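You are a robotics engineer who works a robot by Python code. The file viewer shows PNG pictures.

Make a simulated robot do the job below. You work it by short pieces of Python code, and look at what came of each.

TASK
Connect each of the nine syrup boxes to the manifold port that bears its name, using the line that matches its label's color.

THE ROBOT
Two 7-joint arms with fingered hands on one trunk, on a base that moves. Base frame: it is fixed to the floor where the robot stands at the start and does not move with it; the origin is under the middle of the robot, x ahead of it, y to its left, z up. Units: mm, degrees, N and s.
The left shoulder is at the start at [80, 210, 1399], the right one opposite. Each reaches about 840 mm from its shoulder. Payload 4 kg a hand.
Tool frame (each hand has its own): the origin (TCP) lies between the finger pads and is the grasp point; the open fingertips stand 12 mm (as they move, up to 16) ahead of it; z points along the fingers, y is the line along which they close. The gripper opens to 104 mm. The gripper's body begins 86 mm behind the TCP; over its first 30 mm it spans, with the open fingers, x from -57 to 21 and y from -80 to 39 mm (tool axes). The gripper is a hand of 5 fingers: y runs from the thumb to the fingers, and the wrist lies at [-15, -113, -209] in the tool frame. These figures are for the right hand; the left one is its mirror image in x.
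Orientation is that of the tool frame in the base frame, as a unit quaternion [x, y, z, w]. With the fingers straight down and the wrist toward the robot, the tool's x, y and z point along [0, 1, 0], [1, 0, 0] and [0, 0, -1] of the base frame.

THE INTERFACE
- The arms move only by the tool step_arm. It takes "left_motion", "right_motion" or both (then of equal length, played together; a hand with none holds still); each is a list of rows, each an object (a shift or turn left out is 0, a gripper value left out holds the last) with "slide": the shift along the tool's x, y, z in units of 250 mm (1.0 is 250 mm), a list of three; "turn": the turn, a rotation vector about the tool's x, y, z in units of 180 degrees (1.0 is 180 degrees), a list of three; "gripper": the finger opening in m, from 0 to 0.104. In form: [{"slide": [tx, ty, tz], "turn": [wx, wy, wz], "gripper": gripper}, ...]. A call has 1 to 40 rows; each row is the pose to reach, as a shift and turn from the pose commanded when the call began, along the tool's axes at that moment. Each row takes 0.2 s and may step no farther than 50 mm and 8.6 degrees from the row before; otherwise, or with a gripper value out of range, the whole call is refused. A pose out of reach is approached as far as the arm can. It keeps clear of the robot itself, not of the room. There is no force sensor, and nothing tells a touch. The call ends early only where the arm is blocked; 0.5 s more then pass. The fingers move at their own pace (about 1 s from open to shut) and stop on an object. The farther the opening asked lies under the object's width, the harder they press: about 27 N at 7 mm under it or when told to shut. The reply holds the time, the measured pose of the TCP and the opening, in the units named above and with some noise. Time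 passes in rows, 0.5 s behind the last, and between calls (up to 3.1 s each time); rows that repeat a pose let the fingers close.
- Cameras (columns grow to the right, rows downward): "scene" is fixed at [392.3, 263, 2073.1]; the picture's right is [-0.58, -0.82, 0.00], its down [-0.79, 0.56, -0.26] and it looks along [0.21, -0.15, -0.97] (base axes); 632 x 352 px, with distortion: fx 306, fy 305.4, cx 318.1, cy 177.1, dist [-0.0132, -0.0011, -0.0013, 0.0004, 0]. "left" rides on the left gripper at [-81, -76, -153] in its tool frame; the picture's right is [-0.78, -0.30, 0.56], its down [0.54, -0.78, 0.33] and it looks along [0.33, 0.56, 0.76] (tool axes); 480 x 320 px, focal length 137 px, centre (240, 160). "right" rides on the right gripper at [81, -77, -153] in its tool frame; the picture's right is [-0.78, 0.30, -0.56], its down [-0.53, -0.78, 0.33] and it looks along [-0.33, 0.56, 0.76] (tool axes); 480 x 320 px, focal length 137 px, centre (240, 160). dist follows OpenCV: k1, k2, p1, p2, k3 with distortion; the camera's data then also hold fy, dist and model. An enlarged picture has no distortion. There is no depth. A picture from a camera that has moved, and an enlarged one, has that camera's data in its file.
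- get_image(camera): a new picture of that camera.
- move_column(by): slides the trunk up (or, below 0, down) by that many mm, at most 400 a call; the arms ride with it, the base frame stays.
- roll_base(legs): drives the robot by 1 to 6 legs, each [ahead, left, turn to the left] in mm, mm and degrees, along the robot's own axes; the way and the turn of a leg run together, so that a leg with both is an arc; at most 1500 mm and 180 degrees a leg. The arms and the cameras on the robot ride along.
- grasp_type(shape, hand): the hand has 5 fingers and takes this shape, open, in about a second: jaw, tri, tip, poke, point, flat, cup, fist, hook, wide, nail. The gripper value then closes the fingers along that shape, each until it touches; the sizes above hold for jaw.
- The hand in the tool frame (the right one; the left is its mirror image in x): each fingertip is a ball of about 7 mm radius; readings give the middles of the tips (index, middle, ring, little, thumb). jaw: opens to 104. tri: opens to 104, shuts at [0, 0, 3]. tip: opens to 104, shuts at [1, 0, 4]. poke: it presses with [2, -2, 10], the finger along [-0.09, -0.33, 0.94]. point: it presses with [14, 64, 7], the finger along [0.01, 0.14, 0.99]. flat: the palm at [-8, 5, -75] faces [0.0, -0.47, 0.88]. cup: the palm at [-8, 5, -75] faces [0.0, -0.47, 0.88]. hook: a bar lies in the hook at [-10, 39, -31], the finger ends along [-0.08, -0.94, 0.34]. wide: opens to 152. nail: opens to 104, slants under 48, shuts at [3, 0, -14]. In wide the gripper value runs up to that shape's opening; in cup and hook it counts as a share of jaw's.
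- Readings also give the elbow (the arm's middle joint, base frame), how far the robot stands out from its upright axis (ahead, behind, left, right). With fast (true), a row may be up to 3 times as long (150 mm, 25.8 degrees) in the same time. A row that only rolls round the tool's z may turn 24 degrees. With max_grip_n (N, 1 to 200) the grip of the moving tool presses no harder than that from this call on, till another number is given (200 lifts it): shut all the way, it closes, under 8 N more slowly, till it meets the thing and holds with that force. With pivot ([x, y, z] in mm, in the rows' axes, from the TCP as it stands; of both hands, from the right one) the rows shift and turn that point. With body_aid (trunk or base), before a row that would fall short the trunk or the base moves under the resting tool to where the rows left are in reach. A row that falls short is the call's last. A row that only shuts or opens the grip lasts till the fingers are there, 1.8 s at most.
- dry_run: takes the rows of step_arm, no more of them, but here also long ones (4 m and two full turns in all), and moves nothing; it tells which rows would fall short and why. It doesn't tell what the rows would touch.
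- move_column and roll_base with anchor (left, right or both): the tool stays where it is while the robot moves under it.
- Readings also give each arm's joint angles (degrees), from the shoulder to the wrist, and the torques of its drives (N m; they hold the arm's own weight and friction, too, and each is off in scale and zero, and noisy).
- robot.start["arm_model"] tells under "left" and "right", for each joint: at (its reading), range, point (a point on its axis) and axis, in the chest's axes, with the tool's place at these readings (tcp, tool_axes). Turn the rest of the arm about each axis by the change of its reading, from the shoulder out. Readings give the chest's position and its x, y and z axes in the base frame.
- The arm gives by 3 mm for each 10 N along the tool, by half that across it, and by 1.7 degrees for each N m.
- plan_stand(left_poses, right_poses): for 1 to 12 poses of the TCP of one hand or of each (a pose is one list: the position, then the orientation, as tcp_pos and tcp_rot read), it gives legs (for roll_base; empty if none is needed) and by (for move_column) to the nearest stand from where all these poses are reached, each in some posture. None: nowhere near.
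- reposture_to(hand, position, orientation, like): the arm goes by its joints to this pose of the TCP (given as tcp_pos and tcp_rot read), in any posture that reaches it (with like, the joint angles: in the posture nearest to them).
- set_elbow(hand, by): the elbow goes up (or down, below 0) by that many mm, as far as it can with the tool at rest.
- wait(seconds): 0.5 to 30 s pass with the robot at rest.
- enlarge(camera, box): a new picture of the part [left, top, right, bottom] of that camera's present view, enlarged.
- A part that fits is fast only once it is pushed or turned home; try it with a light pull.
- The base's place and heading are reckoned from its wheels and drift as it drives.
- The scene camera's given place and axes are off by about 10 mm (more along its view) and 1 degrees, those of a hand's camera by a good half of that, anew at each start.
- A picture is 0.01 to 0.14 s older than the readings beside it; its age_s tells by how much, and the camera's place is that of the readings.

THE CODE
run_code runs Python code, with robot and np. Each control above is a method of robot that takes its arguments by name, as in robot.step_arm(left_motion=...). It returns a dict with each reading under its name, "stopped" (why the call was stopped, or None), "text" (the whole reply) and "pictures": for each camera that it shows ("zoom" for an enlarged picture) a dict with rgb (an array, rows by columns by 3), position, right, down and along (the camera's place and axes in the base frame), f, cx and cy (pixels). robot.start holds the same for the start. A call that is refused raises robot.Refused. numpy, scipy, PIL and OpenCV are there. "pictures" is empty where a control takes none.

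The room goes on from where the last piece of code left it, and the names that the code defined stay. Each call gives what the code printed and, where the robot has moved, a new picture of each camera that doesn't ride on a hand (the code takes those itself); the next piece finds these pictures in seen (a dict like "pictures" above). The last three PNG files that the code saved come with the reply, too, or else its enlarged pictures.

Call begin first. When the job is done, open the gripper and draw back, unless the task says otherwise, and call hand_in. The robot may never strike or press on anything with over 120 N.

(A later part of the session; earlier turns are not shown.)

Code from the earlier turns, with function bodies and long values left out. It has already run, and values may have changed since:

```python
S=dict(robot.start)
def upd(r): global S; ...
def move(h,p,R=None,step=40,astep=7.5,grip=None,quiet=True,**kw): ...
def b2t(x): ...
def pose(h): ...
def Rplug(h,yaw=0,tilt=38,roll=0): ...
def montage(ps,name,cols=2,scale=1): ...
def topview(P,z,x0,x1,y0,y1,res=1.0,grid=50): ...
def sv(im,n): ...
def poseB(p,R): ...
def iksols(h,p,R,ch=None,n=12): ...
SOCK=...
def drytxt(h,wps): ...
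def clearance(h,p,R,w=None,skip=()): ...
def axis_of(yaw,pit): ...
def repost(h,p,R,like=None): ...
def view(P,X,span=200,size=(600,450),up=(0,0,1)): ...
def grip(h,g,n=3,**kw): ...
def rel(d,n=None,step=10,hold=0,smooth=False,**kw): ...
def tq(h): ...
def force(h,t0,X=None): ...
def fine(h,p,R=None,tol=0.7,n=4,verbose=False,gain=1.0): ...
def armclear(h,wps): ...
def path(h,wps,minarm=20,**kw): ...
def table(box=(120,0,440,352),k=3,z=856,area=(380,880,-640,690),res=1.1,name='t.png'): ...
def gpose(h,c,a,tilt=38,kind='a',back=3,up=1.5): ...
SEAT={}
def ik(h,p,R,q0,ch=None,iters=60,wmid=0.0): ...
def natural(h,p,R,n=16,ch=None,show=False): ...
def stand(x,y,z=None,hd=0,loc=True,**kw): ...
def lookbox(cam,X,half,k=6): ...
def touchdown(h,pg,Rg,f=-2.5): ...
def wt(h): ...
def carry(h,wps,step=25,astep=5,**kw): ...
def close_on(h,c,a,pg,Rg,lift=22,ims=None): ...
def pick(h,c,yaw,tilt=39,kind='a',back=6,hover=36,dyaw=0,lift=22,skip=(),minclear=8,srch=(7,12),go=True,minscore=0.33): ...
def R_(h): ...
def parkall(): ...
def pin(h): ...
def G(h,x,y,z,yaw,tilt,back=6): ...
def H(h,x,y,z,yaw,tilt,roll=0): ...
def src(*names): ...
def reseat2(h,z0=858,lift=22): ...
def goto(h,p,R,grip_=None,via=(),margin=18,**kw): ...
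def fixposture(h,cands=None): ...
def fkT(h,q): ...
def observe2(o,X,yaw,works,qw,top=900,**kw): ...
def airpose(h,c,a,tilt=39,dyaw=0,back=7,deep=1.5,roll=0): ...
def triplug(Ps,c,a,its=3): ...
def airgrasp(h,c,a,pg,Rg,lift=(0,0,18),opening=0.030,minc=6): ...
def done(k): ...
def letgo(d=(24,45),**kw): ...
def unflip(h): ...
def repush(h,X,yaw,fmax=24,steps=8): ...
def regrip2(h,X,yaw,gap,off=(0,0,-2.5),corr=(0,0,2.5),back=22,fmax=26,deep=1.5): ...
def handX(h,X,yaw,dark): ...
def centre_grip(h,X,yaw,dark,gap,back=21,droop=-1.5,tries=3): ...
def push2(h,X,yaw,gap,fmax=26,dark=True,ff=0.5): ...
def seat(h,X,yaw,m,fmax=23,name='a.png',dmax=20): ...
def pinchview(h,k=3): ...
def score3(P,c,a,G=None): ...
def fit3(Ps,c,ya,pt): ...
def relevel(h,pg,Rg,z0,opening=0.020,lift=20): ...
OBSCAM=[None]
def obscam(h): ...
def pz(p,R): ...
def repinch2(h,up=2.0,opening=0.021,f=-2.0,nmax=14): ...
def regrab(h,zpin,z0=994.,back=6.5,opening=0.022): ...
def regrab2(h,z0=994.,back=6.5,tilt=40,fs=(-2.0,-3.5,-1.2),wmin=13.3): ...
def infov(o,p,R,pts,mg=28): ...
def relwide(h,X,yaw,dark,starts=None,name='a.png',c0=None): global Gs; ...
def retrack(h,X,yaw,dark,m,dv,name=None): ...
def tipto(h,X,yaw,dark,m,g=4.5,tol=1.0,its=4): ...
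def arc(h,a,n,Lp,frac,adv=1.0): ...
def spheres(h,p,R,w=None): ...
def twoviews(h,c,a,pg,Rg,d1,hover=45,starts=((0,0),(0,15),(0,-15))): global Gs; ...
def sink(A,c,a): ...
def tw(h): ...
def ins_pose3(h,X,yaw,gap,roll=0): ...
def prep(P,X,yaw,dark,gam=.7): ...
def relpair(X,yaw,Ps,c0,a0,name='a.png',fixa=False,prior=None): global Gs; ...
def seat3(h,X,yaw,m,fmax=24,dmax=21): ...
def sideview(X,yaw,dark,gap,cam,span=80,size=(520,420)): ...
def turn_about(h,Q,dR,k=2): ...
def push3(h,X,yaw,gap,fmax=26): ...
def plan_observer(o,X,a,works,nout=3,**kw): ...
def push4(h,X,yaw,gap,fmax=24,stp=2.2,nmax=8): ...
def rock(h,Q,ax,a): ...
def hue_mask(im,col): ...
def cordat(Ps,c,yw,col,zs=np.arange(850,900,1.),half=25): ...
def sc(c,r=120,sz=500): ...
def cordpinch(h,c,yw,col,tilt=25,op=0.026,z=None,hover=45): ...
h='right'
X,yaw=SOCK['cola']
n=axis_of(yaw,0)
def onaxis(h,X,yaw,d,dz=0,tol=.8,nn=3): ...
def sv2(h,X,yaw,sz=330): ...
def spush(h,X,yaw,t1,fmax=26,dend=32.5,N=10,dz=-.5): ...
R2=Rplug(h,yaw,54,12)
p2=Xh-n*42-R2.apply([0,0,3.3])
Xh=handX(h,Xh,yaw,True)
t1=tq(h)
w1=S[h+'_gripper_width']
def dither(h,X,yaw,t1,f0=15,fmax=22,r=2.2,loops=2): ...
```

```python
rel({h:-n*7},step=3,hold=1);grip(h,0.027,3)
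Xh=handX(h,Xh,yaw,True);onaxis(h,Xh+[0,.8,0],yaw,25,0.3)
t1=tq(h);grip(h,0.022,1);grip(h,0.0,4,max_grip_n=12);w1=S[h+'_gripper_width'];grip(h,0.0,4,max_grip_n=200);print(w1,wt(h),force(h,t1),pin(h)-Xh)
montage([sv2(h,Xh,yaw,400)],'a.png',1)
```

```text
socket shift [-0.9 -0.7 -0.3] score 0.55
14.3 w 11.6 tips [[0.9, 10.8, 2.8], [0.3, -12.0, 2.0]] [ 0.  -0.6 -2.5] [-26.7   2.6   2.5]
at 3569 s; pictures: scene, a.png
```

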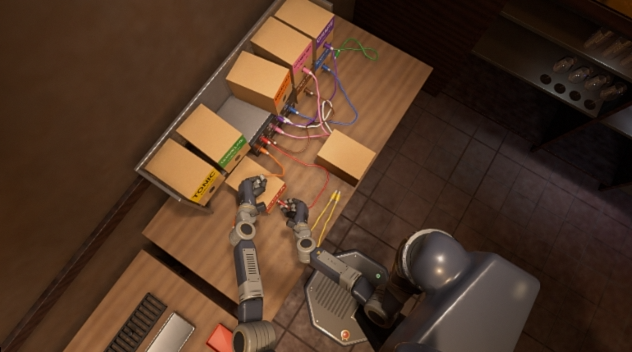

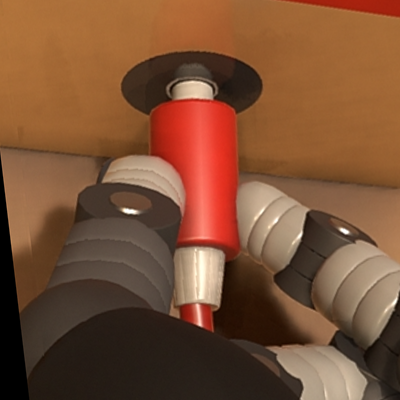

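```python
grip(h,0.025,3);rel({h:[0,0,-1.3]},hold=2)
t1=tq(h);grip(h,0.022,1);grip(h,0.0,4,max_grip_n=12);w1=S[h+'_gripper_width'];grip(h,0.0,4,max_grip_n=200);print(w1,wt(h),force(h,t1),pin(h)-Xh)
ims=[sv2(h,Xh,yaw,330)];e1=np.array([-n[1],n[0],0]);p0=pose(h)[0]
for i in range(2):
    for j in range(2):
        rel({h:n*2.4+e1*.7},hold=1);print(force(h,t1).round(1),(pose(h)[0]-p0).round(1),wt(h))
    ims.append(sv2(h,Xh,yaw,330))
montage(ims,'a.png',3)
```

```text
11.2 w 8.9 tips [[0.5, 11.1, 4.5], [0.4, -14.0, 2.4]] [-1.4 -2.   0.2] [-24.7   1.8  -0.7]
[ 2.7 -2.  -0.3] [ 0.5  0.1 -0.4] w 8.7 tips [[0.5, 11.1, 4.5], [-1.8, -13.7, 2.9]]
[ 6.2 -0.7  0.8] [ 0.9  0.6 -0.7] w 8.7 tips [[0.5, 11.1, 4.5], [-1.1, -12.4, 3.0]]
[10.8 -0.4 -0.2] [ 1.5 -0.7 -0.5] w 8.7 tips [[0.5, 11.1, 4.5], [-1.9, -12.5, 3.7]]
[16.5 -0.1 -0.6] [ 3.7 -0.1 -3.3] w 8.8 tips [[0.5, 11.1, 4.5], [-2.6, -12.0, 2.1]]
at 3579 s; pictures: scene, a.png
```

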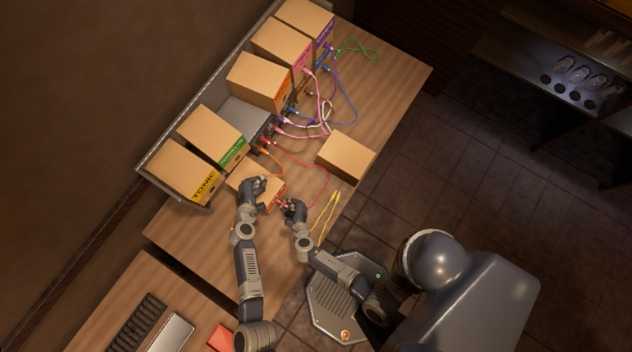

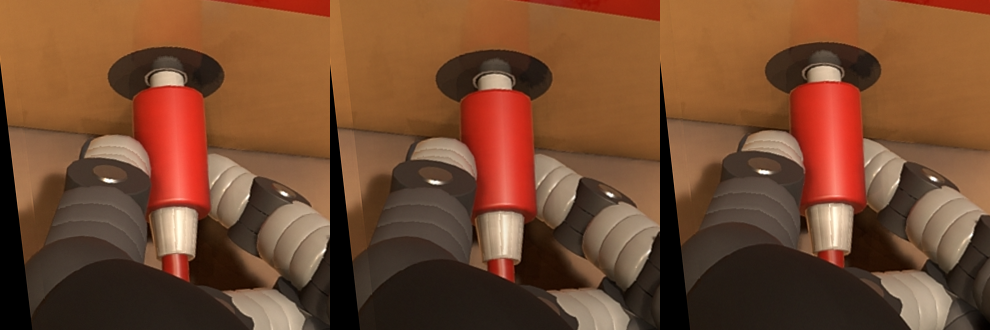

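```python
ims=[]
for i in range(3):
    rel({h:n*1.8+e1*1.2+[0,0,.3]},hold=1);F=force(h,t1);print(F.round(1),(pose(h)[0]-p0).round(1),wt(h))
    ims.append(sv2(h,Xh,yaw,330))
    if F@n>25 or F@n<14: break
montage(ims,'a.png',3)
```

```text
[17.4 -0.1  0.6] [ 4.6 -0.1 -3.1] w 8.8 tips [[0.5, 11.1, 4.5], [-2.6, -12.0, 2.1]]
[16.1  1.8  4. ] [ 5.5  1.  -2.3] w 8.9 tips [[0.5, 11.1, 4.5], [-3.8, -11.4, 1.9]]
[19.2  2.   2.5] [ 6.2  0.5 -1.7] w 8.9 tips [[0.5, 11.1, 4.5], [-4.8, -10.0, 1.4]]
at 3583 s; pictures: scene, a.png
```

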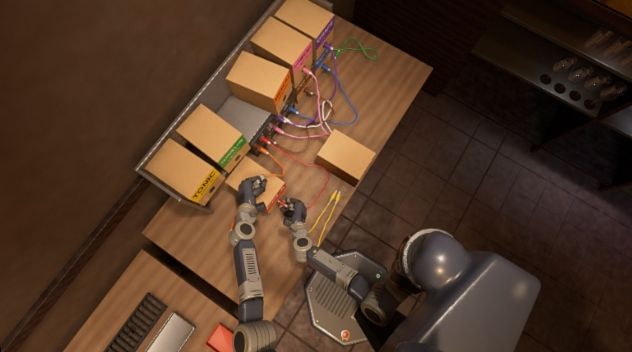

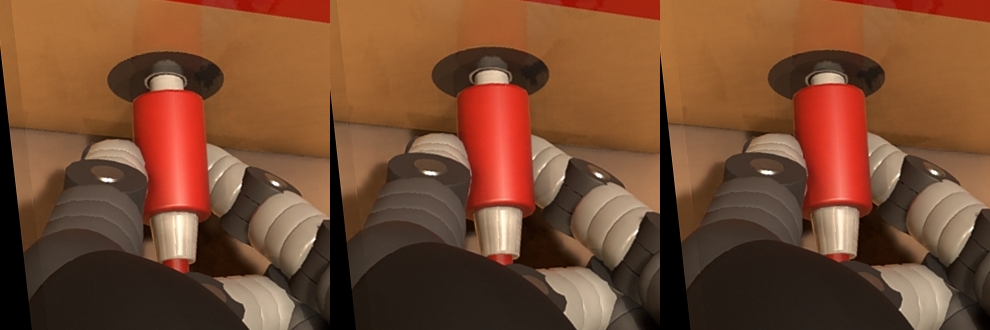

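```python
rel({h:-n*9-e1*4},step=3,hold=1);grip(h,0.027,3)
Xh=handX(h,Xh,yaw,True)
def itip(h): p,R=pose(h);return p+R.apply(S[h+'_fingertips'][0])
def ito(h,tgt):
    move(h,pose(h)[0]+tgt-itip(h),step=6);fine(h,pose(h)[0]+tgt-itip(h),tol=.8,n=3,gain=.7)
R2=Rplug(h,yaw,48,10);move(h,Xh-n*44-R2.apply([0,0,3.3]),R2,step=6,astep=4);ims=[sv2(h,Xh,yaw,400)]
ito(h,Xh-n*42-e1*11+[0,0,-1]);print(itip(h)-Xh,clearance(h,*pose(h),27))
ims.append(sv2(h,Xh,yaw,400));montage(ims,'a.png',2)
```

```text
socket shift [0.5 0.9 0. ] score 0.63
[-41.8  -8.8  -1.1] (np.float64(16.0), 'table', 10)
at 3593 s; pictures: scene, a.png
```

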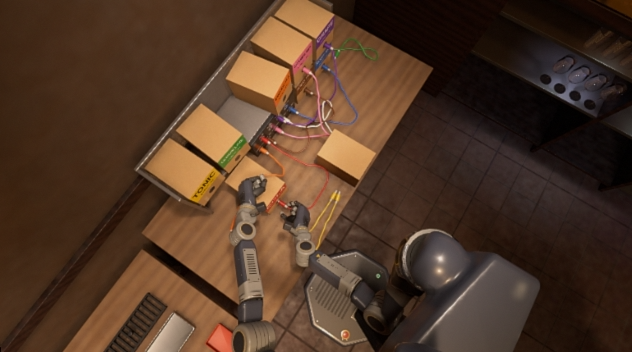

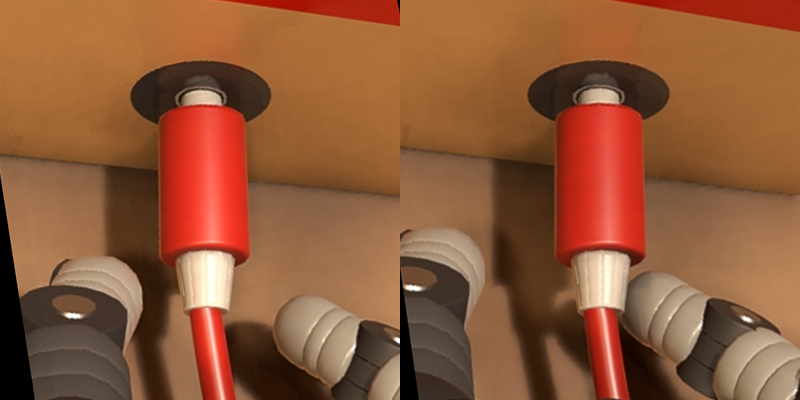

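```python
rel({h:e1*1.5},hold=2);t1=tq(h);p0=pose(h)[0];ims=[];SEAT['t0']=t1
for i in range(8):
    rel({h:n*2.3+e1*(.6 if i else 0)},hold=1);F=force(h,t1,itip(h));print(F.round(1),(itip(h)-Xh).round(1),wt(h))
    if F@n>12: ims.append(sv2(h,Xh,yaw,330))
    if F@n>21 or (itip(h)-Xh)@n>-33.5: break
montage(ims[-3:] or [sv2(h,Xh,yaw,330)],'a.png',3)
```

```text
[ 2.2 -0.3 -0.4] [-39.5  -9.1  -1.9] w 30.1 tips [[0.2, 21.4, 3.8], [-0.3, -21.5, 2.6]]
[ 4.3  0.3 -0.6] [-39.   -8.2  -0.5] w 28.7 tips [[0.2, 21.4, 3.8], [-0.3, -21.5, 2.6]]
[ 7.   0.7 -1. ] [-37.7  -9.3  -1.5] w 26.9 tips [[0.2, 21.4, 3.8], [-0.3, -21.5, 2.6]]
[2.7 1.5 0.4] [-31.5  -8.1  -3.7] w 27.3 tips [[-0.5, 21.8, 4.9], [-0.3, -21.5, 2.6]]
at 3599 s; pictures: scene, a.png
```

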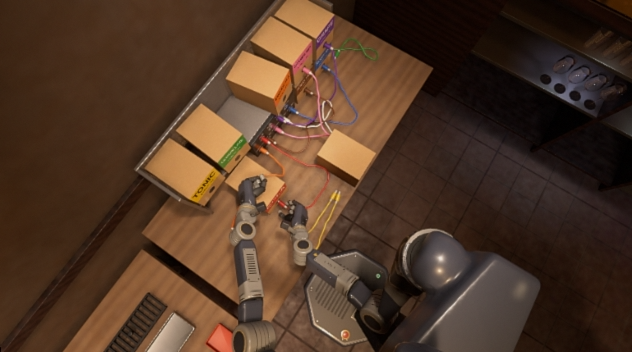

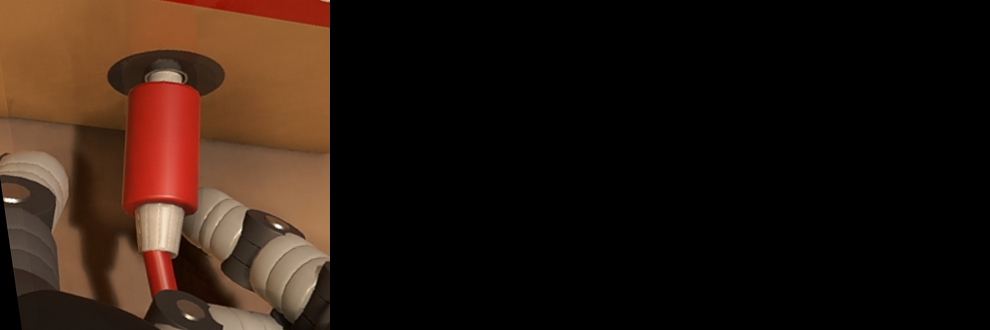

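```python
rel({h:-n*12-e1*9},step=4,hold=1)
R2=Rplug(h,yaw,53,10);move(h,Xh-n*44-R2.apply([0,0,3.3]),R2,step=6,astep=4)
Xh=handX(h,Xh,yaw,True);onaxis(h,Xh+[0,.5,0],yaw,41,-1.2)
t1=tq(h);grip(h,0.016,1);grip(h,0.0,4,max_grip_n=12);w1=S[h+'_gripper_width'];grip(h,0.0,4,max_grip_n=200);print(w1,wt(h),force(h,t1),pin(h)-Xh)
montage([sv2(h,Xh,yaw,400)],'a.png',1)
```

```text
socket shift [-0.8  0.  -0.5] score 0.59
1.5 w 0.8 tips [[2.8, 1.4, 2.9], [-2.0, -4.8, 0.5]] [0.6 0.3 2.9] [-40.9   2.2  -2.2]
at 3609 s; pictures: scene, a.png
```

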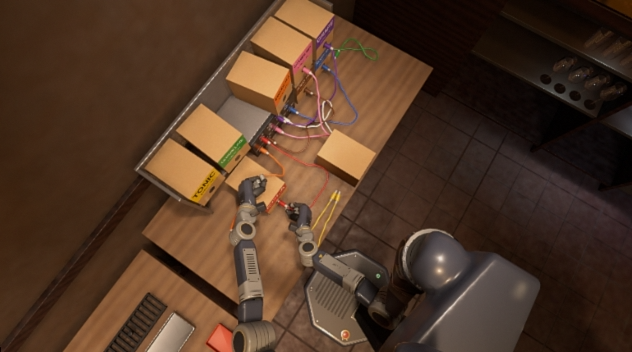

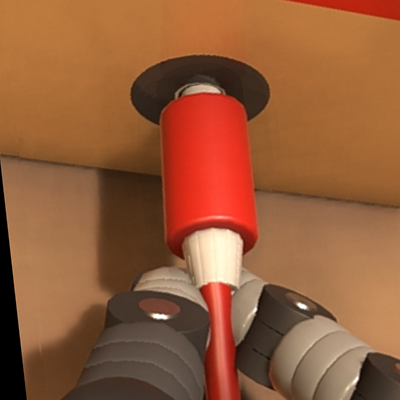

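```python
grip(h,0.02,3);rel({h:[0,-.3,3.0]},hold=2);im1=sv2(h,Xh,yaw,400)
t1=tq(h);grip(h,0.014,1);grip(h,0.0,4,max_grip_n=10);print(wt(h),force(h,t1),pin(h)-Xh)
montage([im1,sv2(h,Xh,yaw,400)],'a.png',2)
```

```text
w 6.7 tips [[2.2, 9.0, 3.4], [0.9, -9.0, 2.4]] [-0.4 -0.4  0.3] [-41.4   2.2  -0.2]
at 3614 s; pictures: scene, a.png
```

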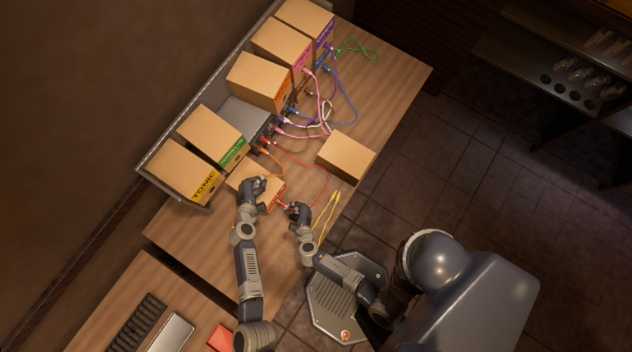

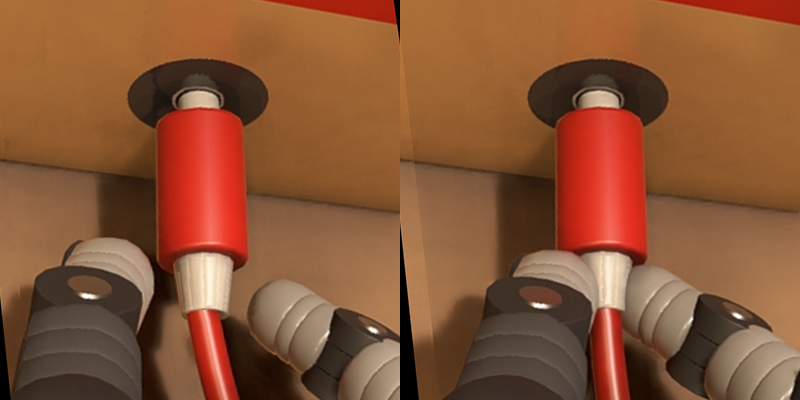

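```python
rel({h:n*3},hold=1);grip(h,0.0,3,max_grip_n=20);print(wt(h),force(h,t1));SEAT['t0']=t1;ims=[];F=force(h,t1)
for i in range(9):
    Fl=F-n*(F@n)-e1*.08*(F@n);rel({h:n*2.3-Fl*.3*(np.linalg.norm(Fl)>1.5)},hold=1);fp=F@n;F=force(h,t1);print(F.round(1),(pin(h)-Xh).round(1),wt(h))
    if F@n>12: ims.append(sv2(h,Xh,yaw,330))
    if F@n>23 or (pin(h)-Xh)@n>-30 or F@n<fp-2.5: break
montage(ims[-3:] or [sv2(h,Xh,yaw,330)],'a.png',3)
```

```text
w 5.7 tips [[2.2, 9.4, 3.9], [-1.9, -7.4, 2.1]] [ 5.3  0.3 -1.2]
[10.6 -0.5 -1.9] [-39.6   0.9  -0.1] w 5.7 tips [[1.7, 9.2, 3.0], [-2.9, -7.6, 1.6]]
[11.3  0.5  1.6] [-38.4   0.6   1.2] w 5.8 tips [[1.7, 9.2, 3.0], [-2.9, -7.6, 1.6]]
[14.3  0.1  1.1] [-37.6  -0.4   0.9] w 5.9 tips [[1.7, 9.2, 3.0], [-2.9, -7.6, 1.6]]
[18.5  0.2  0.9] [-37.5  -0.1   1.7] w 6.0 tips [[1.7, 9.2, 3.0], [-5.0, -8.0, 1.8]]
[27.1 -1.5 -2.1] [-36.7   0.3   1. ] w 6.2 tips [[1.7, 9.2, 3.0], [-5.0, -8.0, 1.8]]
at 3621 s; pictures: scene, a.png
```

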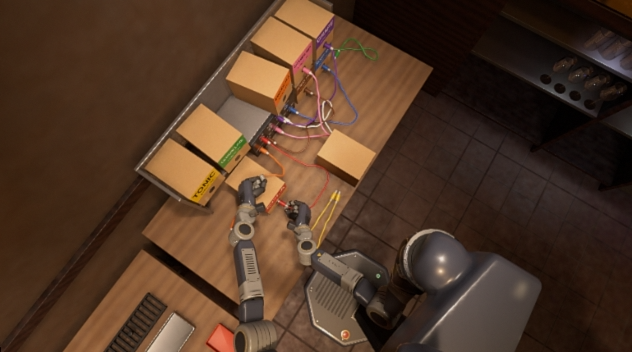

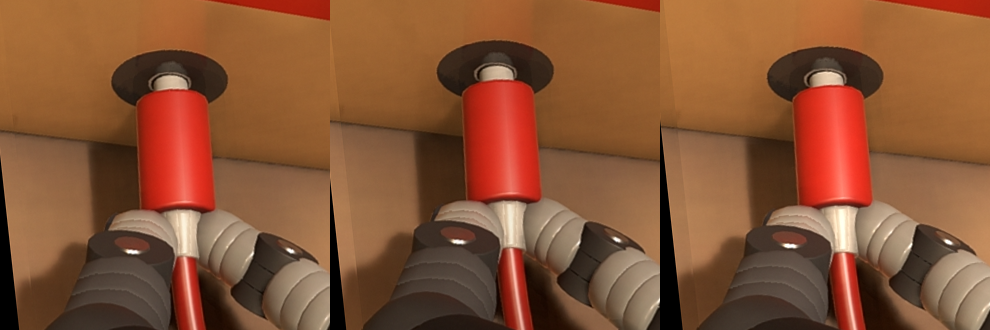

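```python
ims=[]
for i in range(4):
    rel({h:e1*1.6},hold=1);fp=F@n;F=force(h,t1);print(F.round(1),(pin(h)-Xh).round(1),wt(h));ims.append(sv2(h,Xh,yaw,330))
    if F@n<fp-4.5 or F@e1>7: break
montage(ims,'a.png',4)
```

```text
[27.3  0.9 -2.6] [-36.6   0.5   1. ] w 6.3 tips [[1.7, 9.2, 3.0], [-5.0, -8.0, 1.8]]
[26.8  1.2 -2.4] [-36.6   0.6   1. ] w 6.3 tips [[1.7, 9.2, 3.0], [-5.0, -8.0, 1.8]]
[27.3  2.8 -2.3] [-36.2   1.9   1.7] w 6.3 tips [[1.7, 9.2, 3.0], [-5.0, -8.0, 1.8]]
[27.8  4.5 -3. ] [-36.2   1.5   2.2] w 6.5 tips [[1.7, 9.2, 3.0], [-5.0, -8.0, 1.8]]
at 3624 s; pictures: scene, a.png
```

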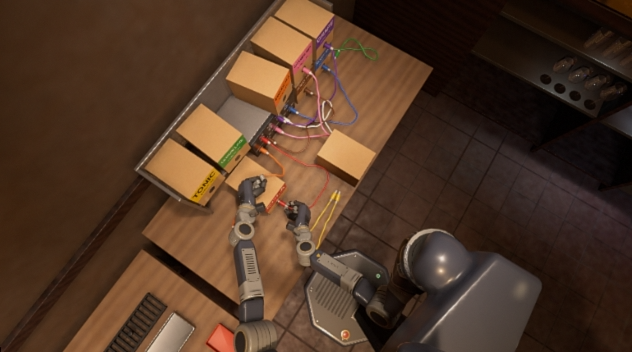

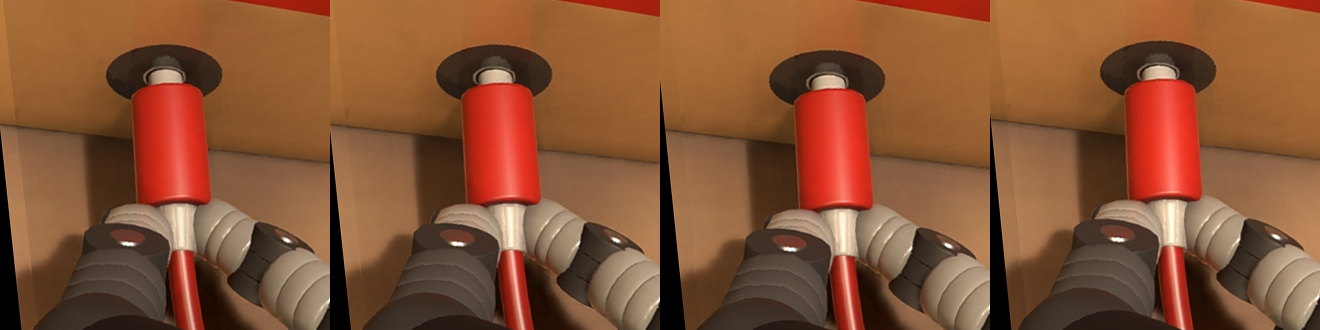

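```python
ims=[];ez=np.array([0,0,1.])
for d in (e1*2+ez*.6,e1*2+ez*.6,e1*1.5):
    rel({h:d},hold=1);fp=F@n;F=force(h,t1);print(F.round(1),(pin(h)-Xh).round(1),wt(h));ims.append(sv2(h,Xh,yaw,330))
    if F@n<fp-4.5 or F@e1>10: break
montage(ims,'a.png',4)
```

```text
[24.6  5.9 -0.3] [-35.9   2.8   1.9] w 6.8 tips [[1.7, 9.2, 3.0], [-3.7, -7.4, 2.2]]
[14.   7.1  0.6] [-32.    5.7   3. ] w 6.8 tips [[1.7, 9.2, 3.0], [-2.5, -8.0, 1.4]]
at 3629 s; pictures: scene, a.png
```

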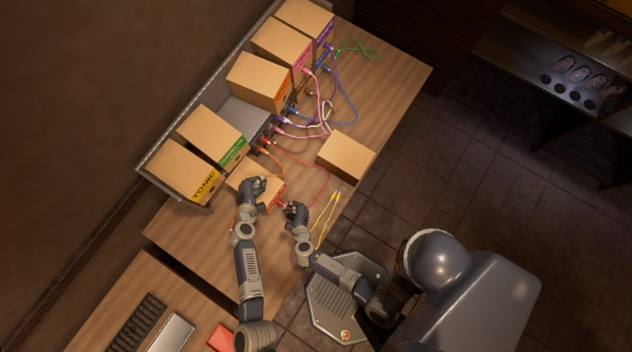

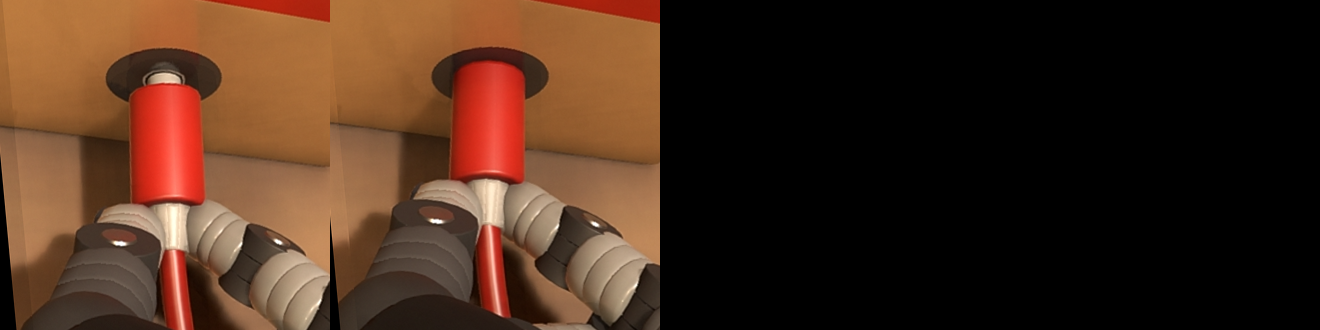

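```python
rel({h:n*2-e1*6-ez*1},step=3,hold=1);print(force(h,t1).round(1),(pin(h)-Xh).round(1))
for i in range(5):
    rel({h:-n*3},hold=1);F=force(h,t1);print(F.round(1),(pin(h)-Xh).round(1),wt(h))
    if F@n<-4: break
im1=sv2(h,Xh,yaw,330);rel({h:n*2},hold=1);grip(h,0.026,3,max_grip_n=200)
v=-pose(h)[1].apply([0,0,1]);rel({h:v*15+ez*12},step=8);rel({h:v*20+ez*20},step=12,hold=1)
rel({'left':[4,5,22]},step=6,hold=1);rel({'left':[0,40,50]},step=15,hold=1)
montage([im1,sv2(h,Xh,yaw,330),sc([700,280,950],170,330)],'a.png',3)
SOCK['cola']=(Xh,yaw);done('red-box')
```

```text
[18.7  1.1 -1.6] [-32.3   2.4   2.8]
[15.2  1.  -4. ] [-32.5   2.3   2.6] w 6.8 tips [[1.7, 9.2, 3.0], [-2.5, -8.0, 1.4]]
[ 8.9  1.9 -3.7] [-33.    3.2   2. ] w 6.4 tips [[1.7, 9.2, 3.0], [-2.5, -8.0, 1.4]]
[-2.   3.   0.5] [-33.2   3.6   2.1] w 6.4 tips [[1.7, 9.2, 3.0], [-1.5, -7.9, 2.3]]
[-8.5  3.1  2.2] [-33.9   4.7   2.8] w 6.3 tips [[1.7, 9.2, 3.0], [-1.5, -7.9, 2.3]]
12 ['blue-box', 'blue-port', 'brown-port', 'pink-port', 'white-port', 'orange-port', 'purple-port', 'purple-box', 'brown-box', 'pink-box', 'red-port', 'red-box']
at 3643 s; pictures: scene, a.png
```

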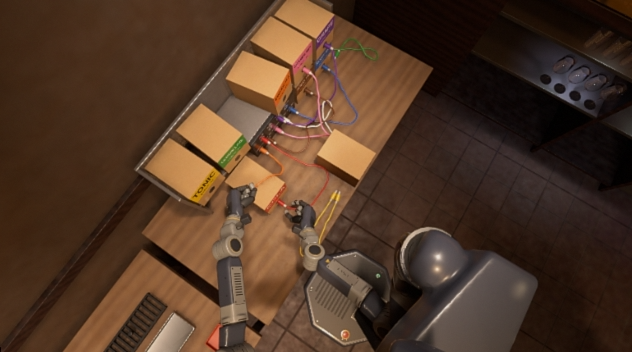

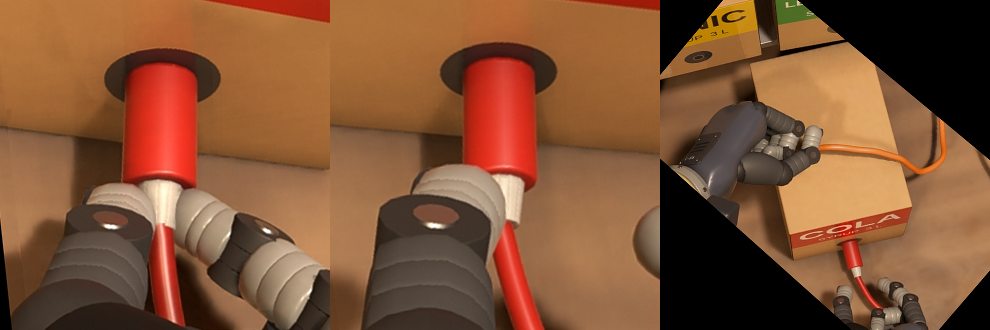

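```python
OBSCAM[0]=None
rel({'left':[0,60,60]},step=20);upd(robot.grasp_type(shape='tip',hand='left'));grip('left',0.0,max_grip_n=200)
rel({'right':[-20,0,120]},step=25)
parkall();print(S['left_joint angles'],S['right_joint angles']);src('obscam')
stand(100,-20,1385,0)
P=table((160,20,480,330),3)
```

```text
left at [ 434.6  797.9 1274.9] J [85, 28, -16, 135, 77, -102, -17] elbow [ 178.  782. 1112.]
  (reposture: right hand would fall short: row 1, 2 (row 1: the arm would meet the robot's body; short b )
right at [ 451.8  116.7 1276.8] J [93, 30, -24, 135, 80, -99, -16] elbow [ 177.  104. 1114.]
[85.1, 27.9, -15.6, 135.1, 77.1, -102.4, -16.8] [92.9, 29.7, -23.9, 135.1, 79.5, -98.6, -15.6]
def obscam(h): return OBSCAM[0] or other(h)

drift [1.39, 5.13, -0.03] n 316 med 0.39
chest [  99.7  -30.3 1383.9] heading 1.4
at 3670 s; pictures: scene, t.png
```

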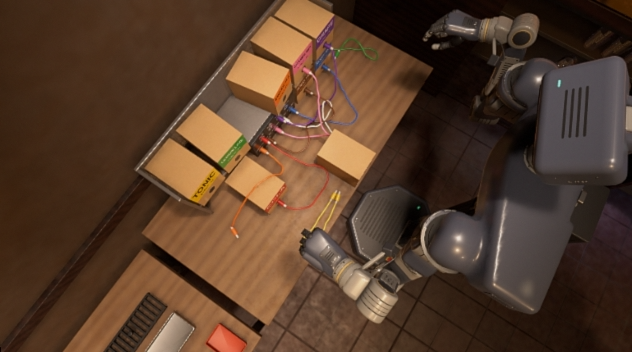

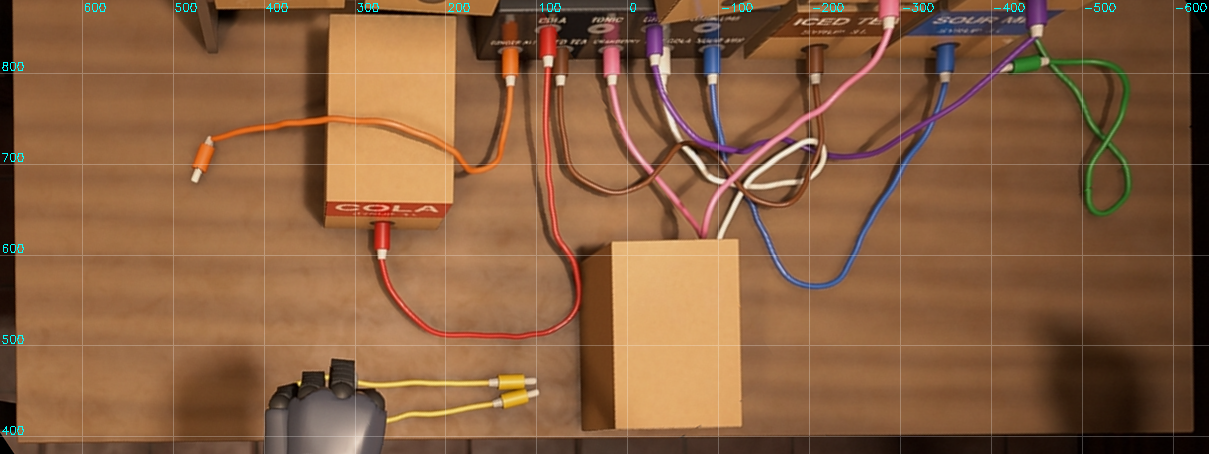

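```python
def cordpinch(h,c,yw,col,tilt=25,op=0.024,hover=45,z=854.):
    c=np.array([c[0],c[1],856.]);pg,Rg=G(h,*c,yw,tilt,back=0)
    goto(h,pg+[0,0,150],Rg,grip_=op);path(h,[(pg+[0,0,hover],Rg)],quiet=True,step=20)
    A=lookbox(h,c,60);q,d=cordat([A,A],c,yw,col,zs=[z],half=14);print('cord',q)
    pg,Rg=G(h,q[0],q[1],856,yw,tilt,back=0);move(h,pg+[0,0,22],Rg,step=12);print(touchdown(h,pg,Rg))
    grip(h,0.018,1);grip(h,0.0,6,max_grip_n=8);rel({h:[0,0,6]},step=6,hold=1);p=pose(h)[0]
    montage([view(lookbox(h,p,40),p,70,(400,400))],'a.png',1);print(wt(h))
h='left';print(natural(h,*G(h,459,200,856,-90,25,back=0),show=2))
cordpinch(h,[459,200],-90,'yellow')
```

```text
29 54 [ 22. -12.   9.  89.  46. -61. -41.] [  96.  144. 1096.]
    27 53 [ 27. -12.   5.  89.  45. -62. -42.] [  99.  139. 1096.]
[ 22.4 -12.5   8.6  88.6  46.1 -60.9 -41.2]
Traceback (most recent call last):
  File "code384", line 9, in <module>
    cordpinch(h,[459,200],-90,'yellow')
    ~~~~~~~~~^^^^^^^^^^^^^^^^^^^^^^^^^^
  File "code384", line 4, in cordpinch
    A=lookbox(h,c,60);q,d=cordat([A,A],c,yw,col,zs=[z],half=14);print('cord',q)
                          ~~~~~~^^^^^^^^^^^^^^^^^^^^^^^^^^^^^^^
  File "code339", line 16, in cordat
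    out=[o for o in out if o[0]==o[0]];d,z,t=min(out);return np.array([c[0],c[1],z])+l*t,round(d,2)
                                             ~~~^^^^^
ValueError: min() iterable argument is empty
at 3674 s; pictures: scene, 4074_zoom.png, 4075_zoom.png, 4076_zoom.png
```

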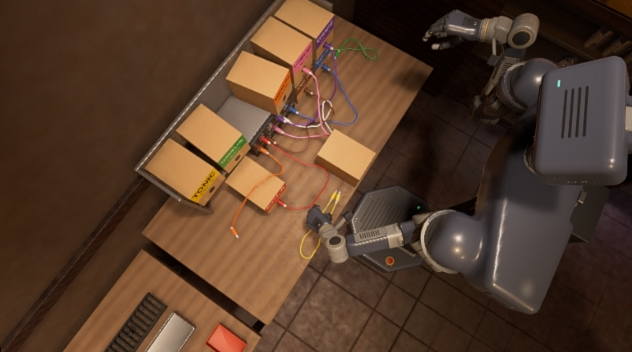

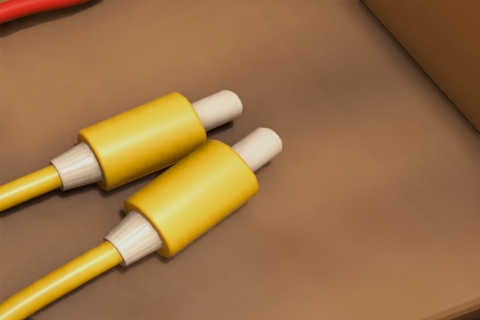

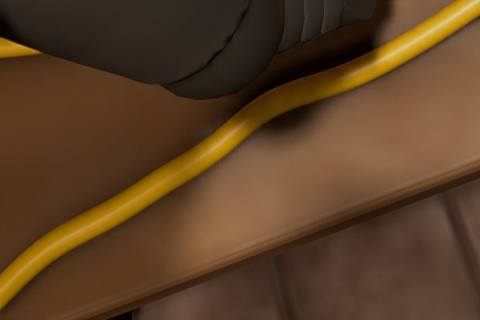

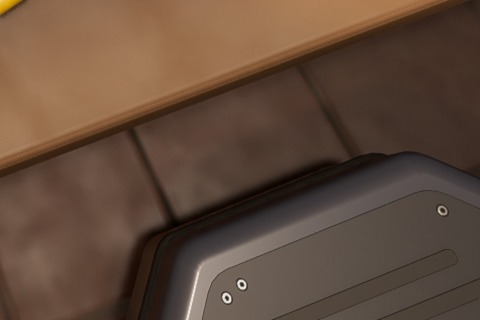

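```python
def cordpinch2(h,c,yw,col,tilt=25,z=854.,ahead=24):
    c=np.array([c[0],c[1],856.]);a=axis_of(yw,0)
    A=lookbox(h,c+a*15,50);q,d=cordat([A,A],c+a*ahead,yw,col,zs=[z],half=14);q=q-a*ahead;print('cord',q)
    pg,Rg=G(h,q[0],q[1],856,yw,tilt,back=0);move(h,pg+[0,0,22],Rg,step=12);print(touchdown(h,pg,Rg))
    grip(h,0.018,1);grip(h,0.0,6,max_grip_n=8);rel({h:[0,0,6]},step=6,hold=1);p=pose(h)[0]
    montage([view(lookbox(h,p,40),p,70,(400,400))],'a.png',1);print(wt(h))
cordpinch2(h,[459,198],-90,'yellow')
```

```text
cord [459.3 198.  854. ]
(np.float64(-6.912144282473356), array([1.1, 0.5, 0.9]))
w 11.8 tips [[-1.8, 8.5, 2.4], [-0.3, -7.4, 1.6]]
at 3684 s; pictures: scene, a.png
```

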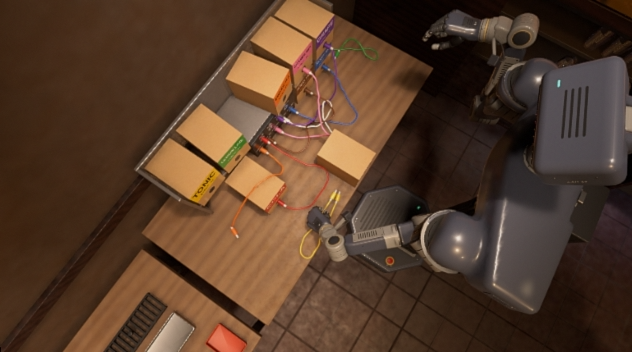

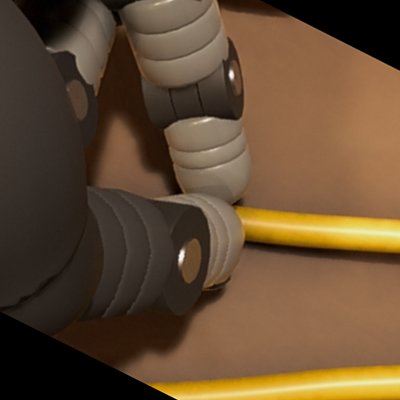

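```python
rel({h:[0,0,14]},step=6,hold=1);p=pose(h)[0];print(wt(h))
montage([view(lookbox(h,p,50),p,100,(400,400))],'a.png',1)
```

```text
w 0.0 tips [[-2.4, 4.4, 4.7], [0.2, -3.5, 1.8]]
at 3686 s; pictures: scene, a.png
```

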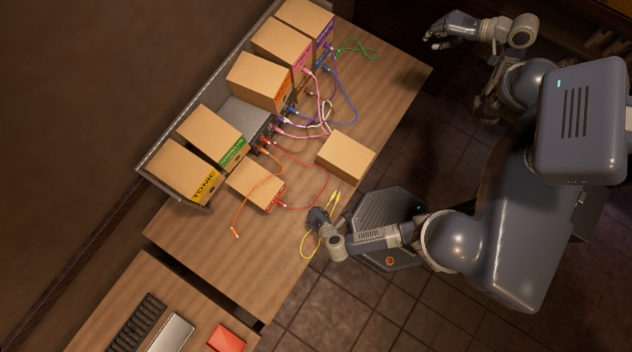

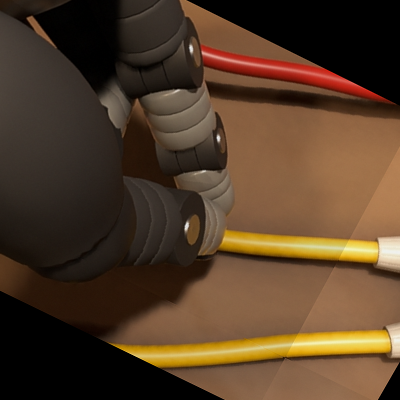

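```python
grip(h,0.028,3,max_grip_n=200)
pg,Rg=G(h,467,176,859,-90,25,back=0);move(h,pg+[0,0,18],Rg,step=12);print(touchdown(h,pg,Rg));rel({h:[0,0,3]},hold=1)
rel({h:[8,-18,0]},step=4);rel({h:[12,-30,0]},step=4,hold=1);print(pose(h)[0],wt(h))
rel({h:[-4,0,0]},step=4);rel({h:[0,0,45]},step=10,hold=1)
A=lookbox(h,np.array([465,125,858.]),60);sv(topview(A,858,400,540,60,220,.3,20),'a.png')
```

```text
(np.float64(-4.688856305365293), array([ 2.5, -0.5, -0.9]))
[487.4 130.  862.9] w 25.7 tips [[0.3, 21.7, 4.3], [0.2, -22.9, 4.5]]
at 3701 s; pictures: scene, a.png
```

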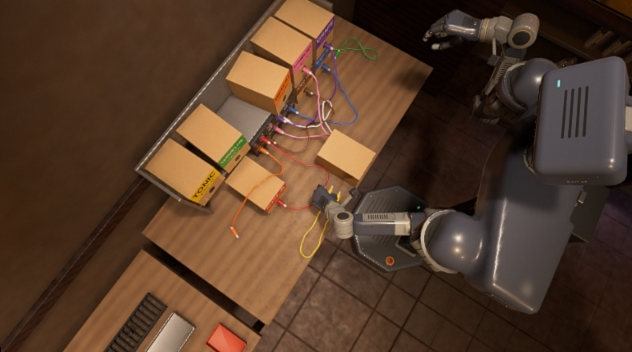

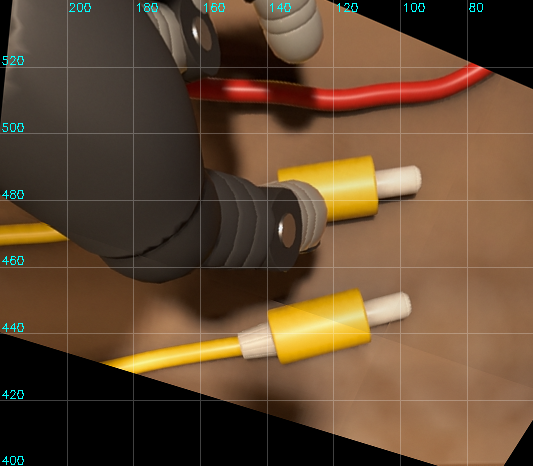

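```python
c,a=pick(h,[483,122],-82,go=False);print(S['left_joint angles'])
grip(h,0.025,2)
pg,Rg=gpose(h,c,a,39,'a',5)
close_on(h,c+[0,0,1],a,pg,Rg,22)
```

```text
plug [481.5 121.3 860. ] yaw -81.3 score 0.53
[74.2, -24.7, -28.6, 95.1, 42.8, -70.3, -42.8]
touch F -6.9 err [ 0.7  0.4 -2.4] w 16.8 w 13.7 tips [[-1.5, 11.2, 2.4], [-0.4, -14.3, 1.9]]
at 3715 s; pictures: scene, a.png
```

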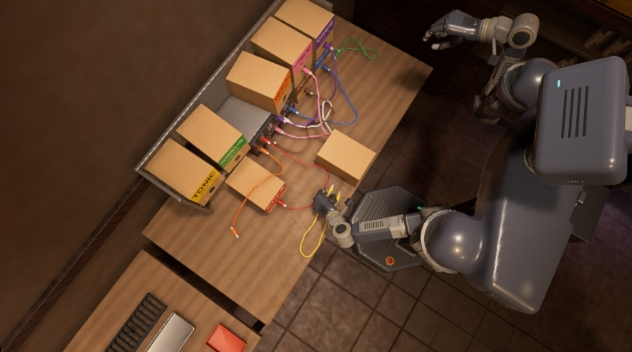

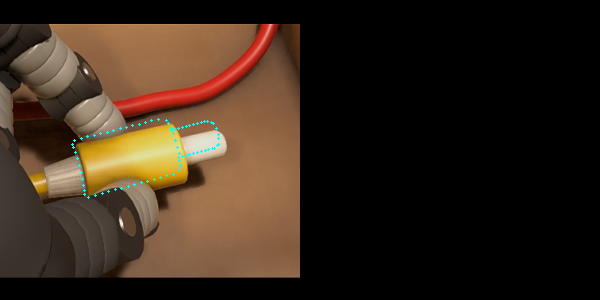

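```python
carry(h,[H(h,505,140,905,-65,39,0),H(h,560,150,925,-35,39,5),H(h,615,130,945,-12,39,12)],step=12)
P=table((160,70,480,350),3,area=(330,900,-100,690),res=.8);print(wt(h))
```

```text
carried, w [13.7, 13.2, 13.2] J [106, -61, -58, 89, -52, -19, 58]
w 13.2 tips [[-3.1, 11.9, 3.1], [-3.1, -13.6, 2.9]]
at 3724 s; pictures: scene, t.png
```

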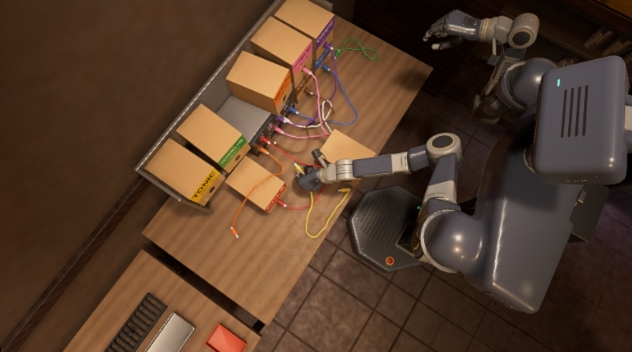

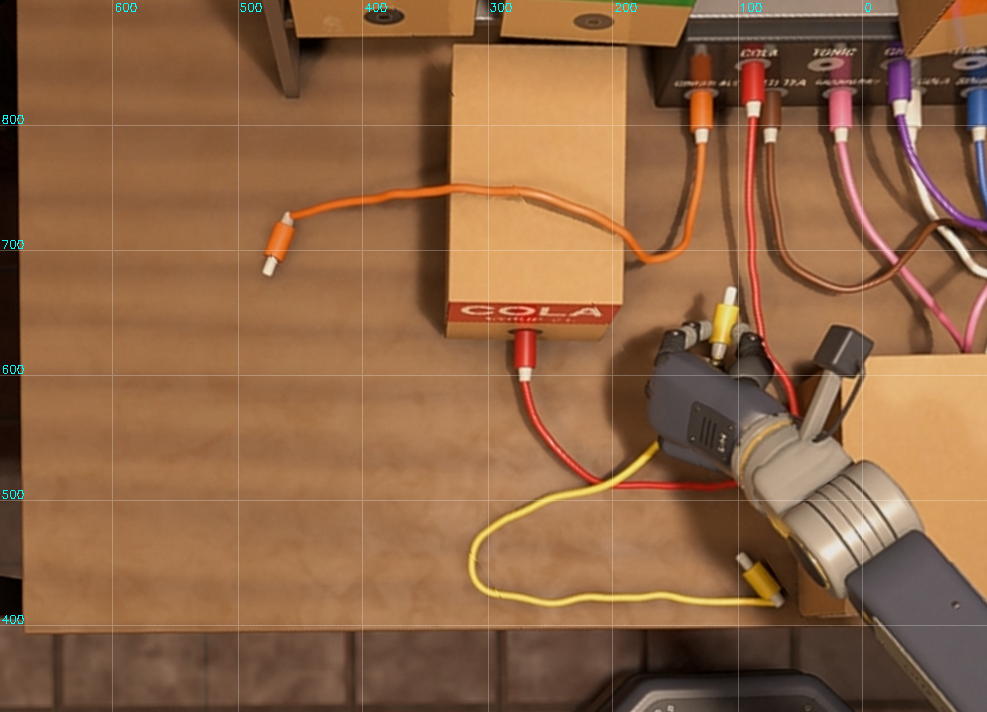

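```python
upd(robot.set_elbow(hand=h,by=-160));print(S['left_joint angles'],b2t(S['left_elbow']),wt(h))
carry(h,[H(h,660,90,962,-5,39,20)],step=12)
stand(195,-60,1365,0,loc=False,anchor='left');print(S['left_joint angles'],b2t(S['left_elbow']),wt(h))
carry(h,[H(h,700,62,970,0,39,25)],step=10)
P=table((160,70,480,350),3,area=(330,900,-100,690),res=.8);print(wt(h))
```

```text
[91.1, -15.7, -97.5, 88.9, -43.5, -57.1, 108.3] [ 156.3  107.4 1094.1] w 14.9 tips [[-3.1, 11.9, 3.1], [-3.0, -14.7, 1.9]]
carried, w [14.9] J [106, -43, -91, 80, -59, -48, 101]
chest [ 100.2  -31.1 1366. ] heading 1.4
[106.0, -44.6, -91.4, 82.9, -59.0, -50.3, 98.6] [ 217.3  -20.9 1150.2] w 14.4 tips [[-3.1, 11.9, 3.1], [-3.4, -13.5, 2.9]]
Traceback (most recent call last):
  File "code390", line 4, in <module>
    carry(h,[H(h,700,62,970,0,39,25)],step=10)
    ~~~~~^^^^^^^^^^^^^^^^^^^^^^^^^^^^^^^^^^^^^
  File "code89", line 9, in carry
    path(h,[wp],step=step,astep=astep,quiet=True,**kw);ws.append(holding(h))
    ~~~~^^^^^^^^^^^^^^^^^^^^^^^^^^^^^^^^^^^^^^^^^^^^^^
  File "code44", line 13, in path
    return _path(h,wps,**kw)
  File "code20", line 35, in path
    if 'every row is in reach' not in t: raise Fail(t)
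                                         ^^^^^^^^^^^^^
Fail: left hand would fall short: row 1 (row 1: joint 1 at its end (1 is at the shoulder); short by 49.0 mm and 7.0 degrees; another posture of the arm reaches the last pose; with body_aid the robot looks for a place from which the rows are in reach)
at 3735 s; pictures: scene
```

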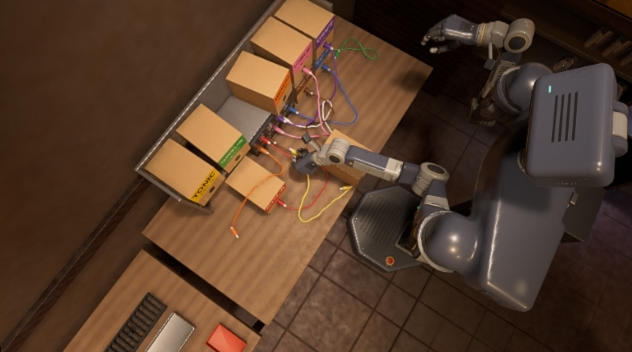

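```python
def swing(h,qT=None,stepdeg=12,nmax=14):
    p,R=pose(h)
    if qT is None: qT=natural(h,p,R)
    dev=0
    for i in range(nmax):
        q=np.array(S[h+'_joint angles'],float);d=qT-q
        if np.abs(d).max()<10: break
        qn=np.array(ik(h,p,R,q+d*min(1,stepdeg*1.4/np.abs(d).max()))[0])
        if np.abs(qn-q).max()<2 or np.abs(qn-q).max()>3*stepdeg: print('no step',qn.round());break
        dev=max(dev,np.linalg.norm(fkT(h,(q+qn)/2)[0]-fkT(h,q)[0]));pb=poseB(p,R)
        upd(robot.reposture_to(hand=h,position=[float(v) for v in pb[:3]],orientation=[float(v) for v in pb[3:]],like=[float(v) for v in qn]))
    print('swing',i,'dev %.1f'%dev,np.round(S[h+'_joint angles']).astype(int).tolist(),b2t(S[h+'_elbow']).round(),pose(h)[0]-p,wt(h))
qT=natural(h,*pose(h),show=3);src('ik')
swing(h,qT)
```

```text
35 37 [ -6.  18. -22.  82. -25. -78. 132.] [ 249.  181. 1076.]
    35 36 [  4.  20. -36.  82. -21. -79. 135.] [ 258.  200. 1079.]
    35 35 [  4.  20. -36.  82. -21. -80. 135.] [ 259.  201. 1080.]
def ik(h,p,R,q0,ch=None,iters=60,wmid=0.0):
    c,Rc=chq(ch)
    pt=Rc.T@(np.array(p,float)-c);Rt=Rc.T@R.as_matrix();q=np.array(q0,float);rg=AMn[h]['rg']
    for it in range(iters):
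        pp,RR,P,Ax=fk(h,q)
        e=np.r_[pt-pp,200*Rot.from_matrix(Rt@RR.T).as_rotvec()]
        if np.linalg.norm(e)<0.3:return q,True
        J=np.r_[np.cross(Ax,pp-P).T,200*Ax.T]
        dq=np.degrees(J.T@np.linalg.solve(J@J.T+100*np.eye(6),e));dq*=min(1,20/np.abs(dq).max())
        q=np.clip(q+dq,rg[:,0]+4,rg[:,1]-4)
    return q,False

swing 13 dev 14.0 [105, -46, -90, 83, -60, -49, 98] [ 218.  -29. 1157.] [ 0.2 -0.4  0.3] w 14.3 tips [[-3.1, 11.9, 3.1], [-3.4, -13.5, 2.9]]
at 3750 s; pictures: scene
```

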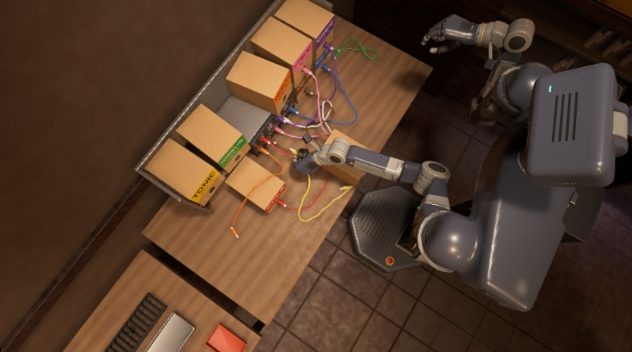

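```python
def jdev(h,qa,qb):
    p0,R0=fkT(h,qa);D=np.array([fkT(h,qa+(qb-qa)*t)[0]-p0 for t in np.linspace(0,1,11)]);return np.linalg.norm(D,axis=1).max().round(),D[:,2].min().round()
for x_,y_,z_ in [(600,140,960),(570,150,960),(585,150,990),(560,160,990),(620,130,990)]:
    p,R=H(h,x_,y_,z_,-15,39,12);sols=[q for m_,q in iksols(h,p,R,None,40) if q[5]<0 and abs(q[1])<25]
    A_=[q for q in sols if q[0]>60];B_=[q for q in sols if -30<q[0]<45]
    if A_ and B_:
        b=min([(jdev(h,qa,qb),qa.round().tolist(),qb.round().tolist()) for qa in A_ for qb in B_]);print((x_,y_,z_),b)
    else: print((x_,y_,z_),len(A_),len(B_))
```

```text
(600, 140, 960) ((np.float64(9.0), np.float64(-0.0)), [61.0, 12.0, -89.0, 98.0, -24.0, -74.0, 123.0], [43.0, 3.0, -62.0, 98.0, -29.0, -70.0, 114.0])
(570, 150, 960) ((np.float64(4.0), np.float64(-3.0)), [62.0, -16.0, -66.0, 103.0, -36.0, -59.0, 97.0], [43.0, -9.0, -54.0, 103.0, -34.0, -64.0, 105.0])
(585, 150, 990) ((np.float64(1.0), np.float64(-1.0)), [62.0, -2.0, -77.0, 105.0, -30.0, -72.0, 106.0], [29.0, -1.0, -46.0, 105.0, -29.0, -73.0, 107.0])
(560, 160, 990) ((np.float64(10.0), np.float64(-7.0)), [70.0, -24.0, -67.0, 110.0, -36.0, -59.0, 85.0], [43.0, -10.0, -53.0, 110.0, -32.0, -68.0, 99.0])
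(620, 130, 990) 0 32
at 3750 s; pictures: none, as the robot has not moved
```

```python
p,R=H(h,585,150,990,-15,39,12)
carry(h,[H(h,630,115,975,-9,39,17),(p,R)],step=12)
for i in range(2):
    upd(robot.set_elbow(hand=h,by=-120));print(S['left_joint angles'],b2t(S['left_elbow']))
q=np.array(S['left_joint angles']);qb=np.array(ik(h,p,R,[25,0,-42,105,-29,-73,107])[0]);print(qb,jdev(h,q,qb))
if jdev(h,q,qb)[0]<30: repost(h,p,R,qb)
print(wt(h))
```

```text
carried, w [14.3, 13.0] J [86, -34, -75, 106, -42, -53, 77]
[75.4, -12.2, -83.5, 105.3, -34.8, -66.8, 98.0] [ 139.5  126.2 1074.4]
[71.8, -6.3, -84.4, 105.3, -32.3, -70.1, 103.2] [ 143.8  154.7 1069. ]
[ 25.   -0.5 -42.  105.3 -29.2 -72.9 108.1] (np.float64(10.0), np.float64(-8.0))
left at [585.  148.8 989.2] J [34, -1, -51, 106, -29, -73, 108] elbow [ 150.  185. 1068.]
w 13.3 tips [[-1.1, 12.3, 3.9], [-3.4, -13.5, 3.1]]
at 3762 s; pictures: scene
```

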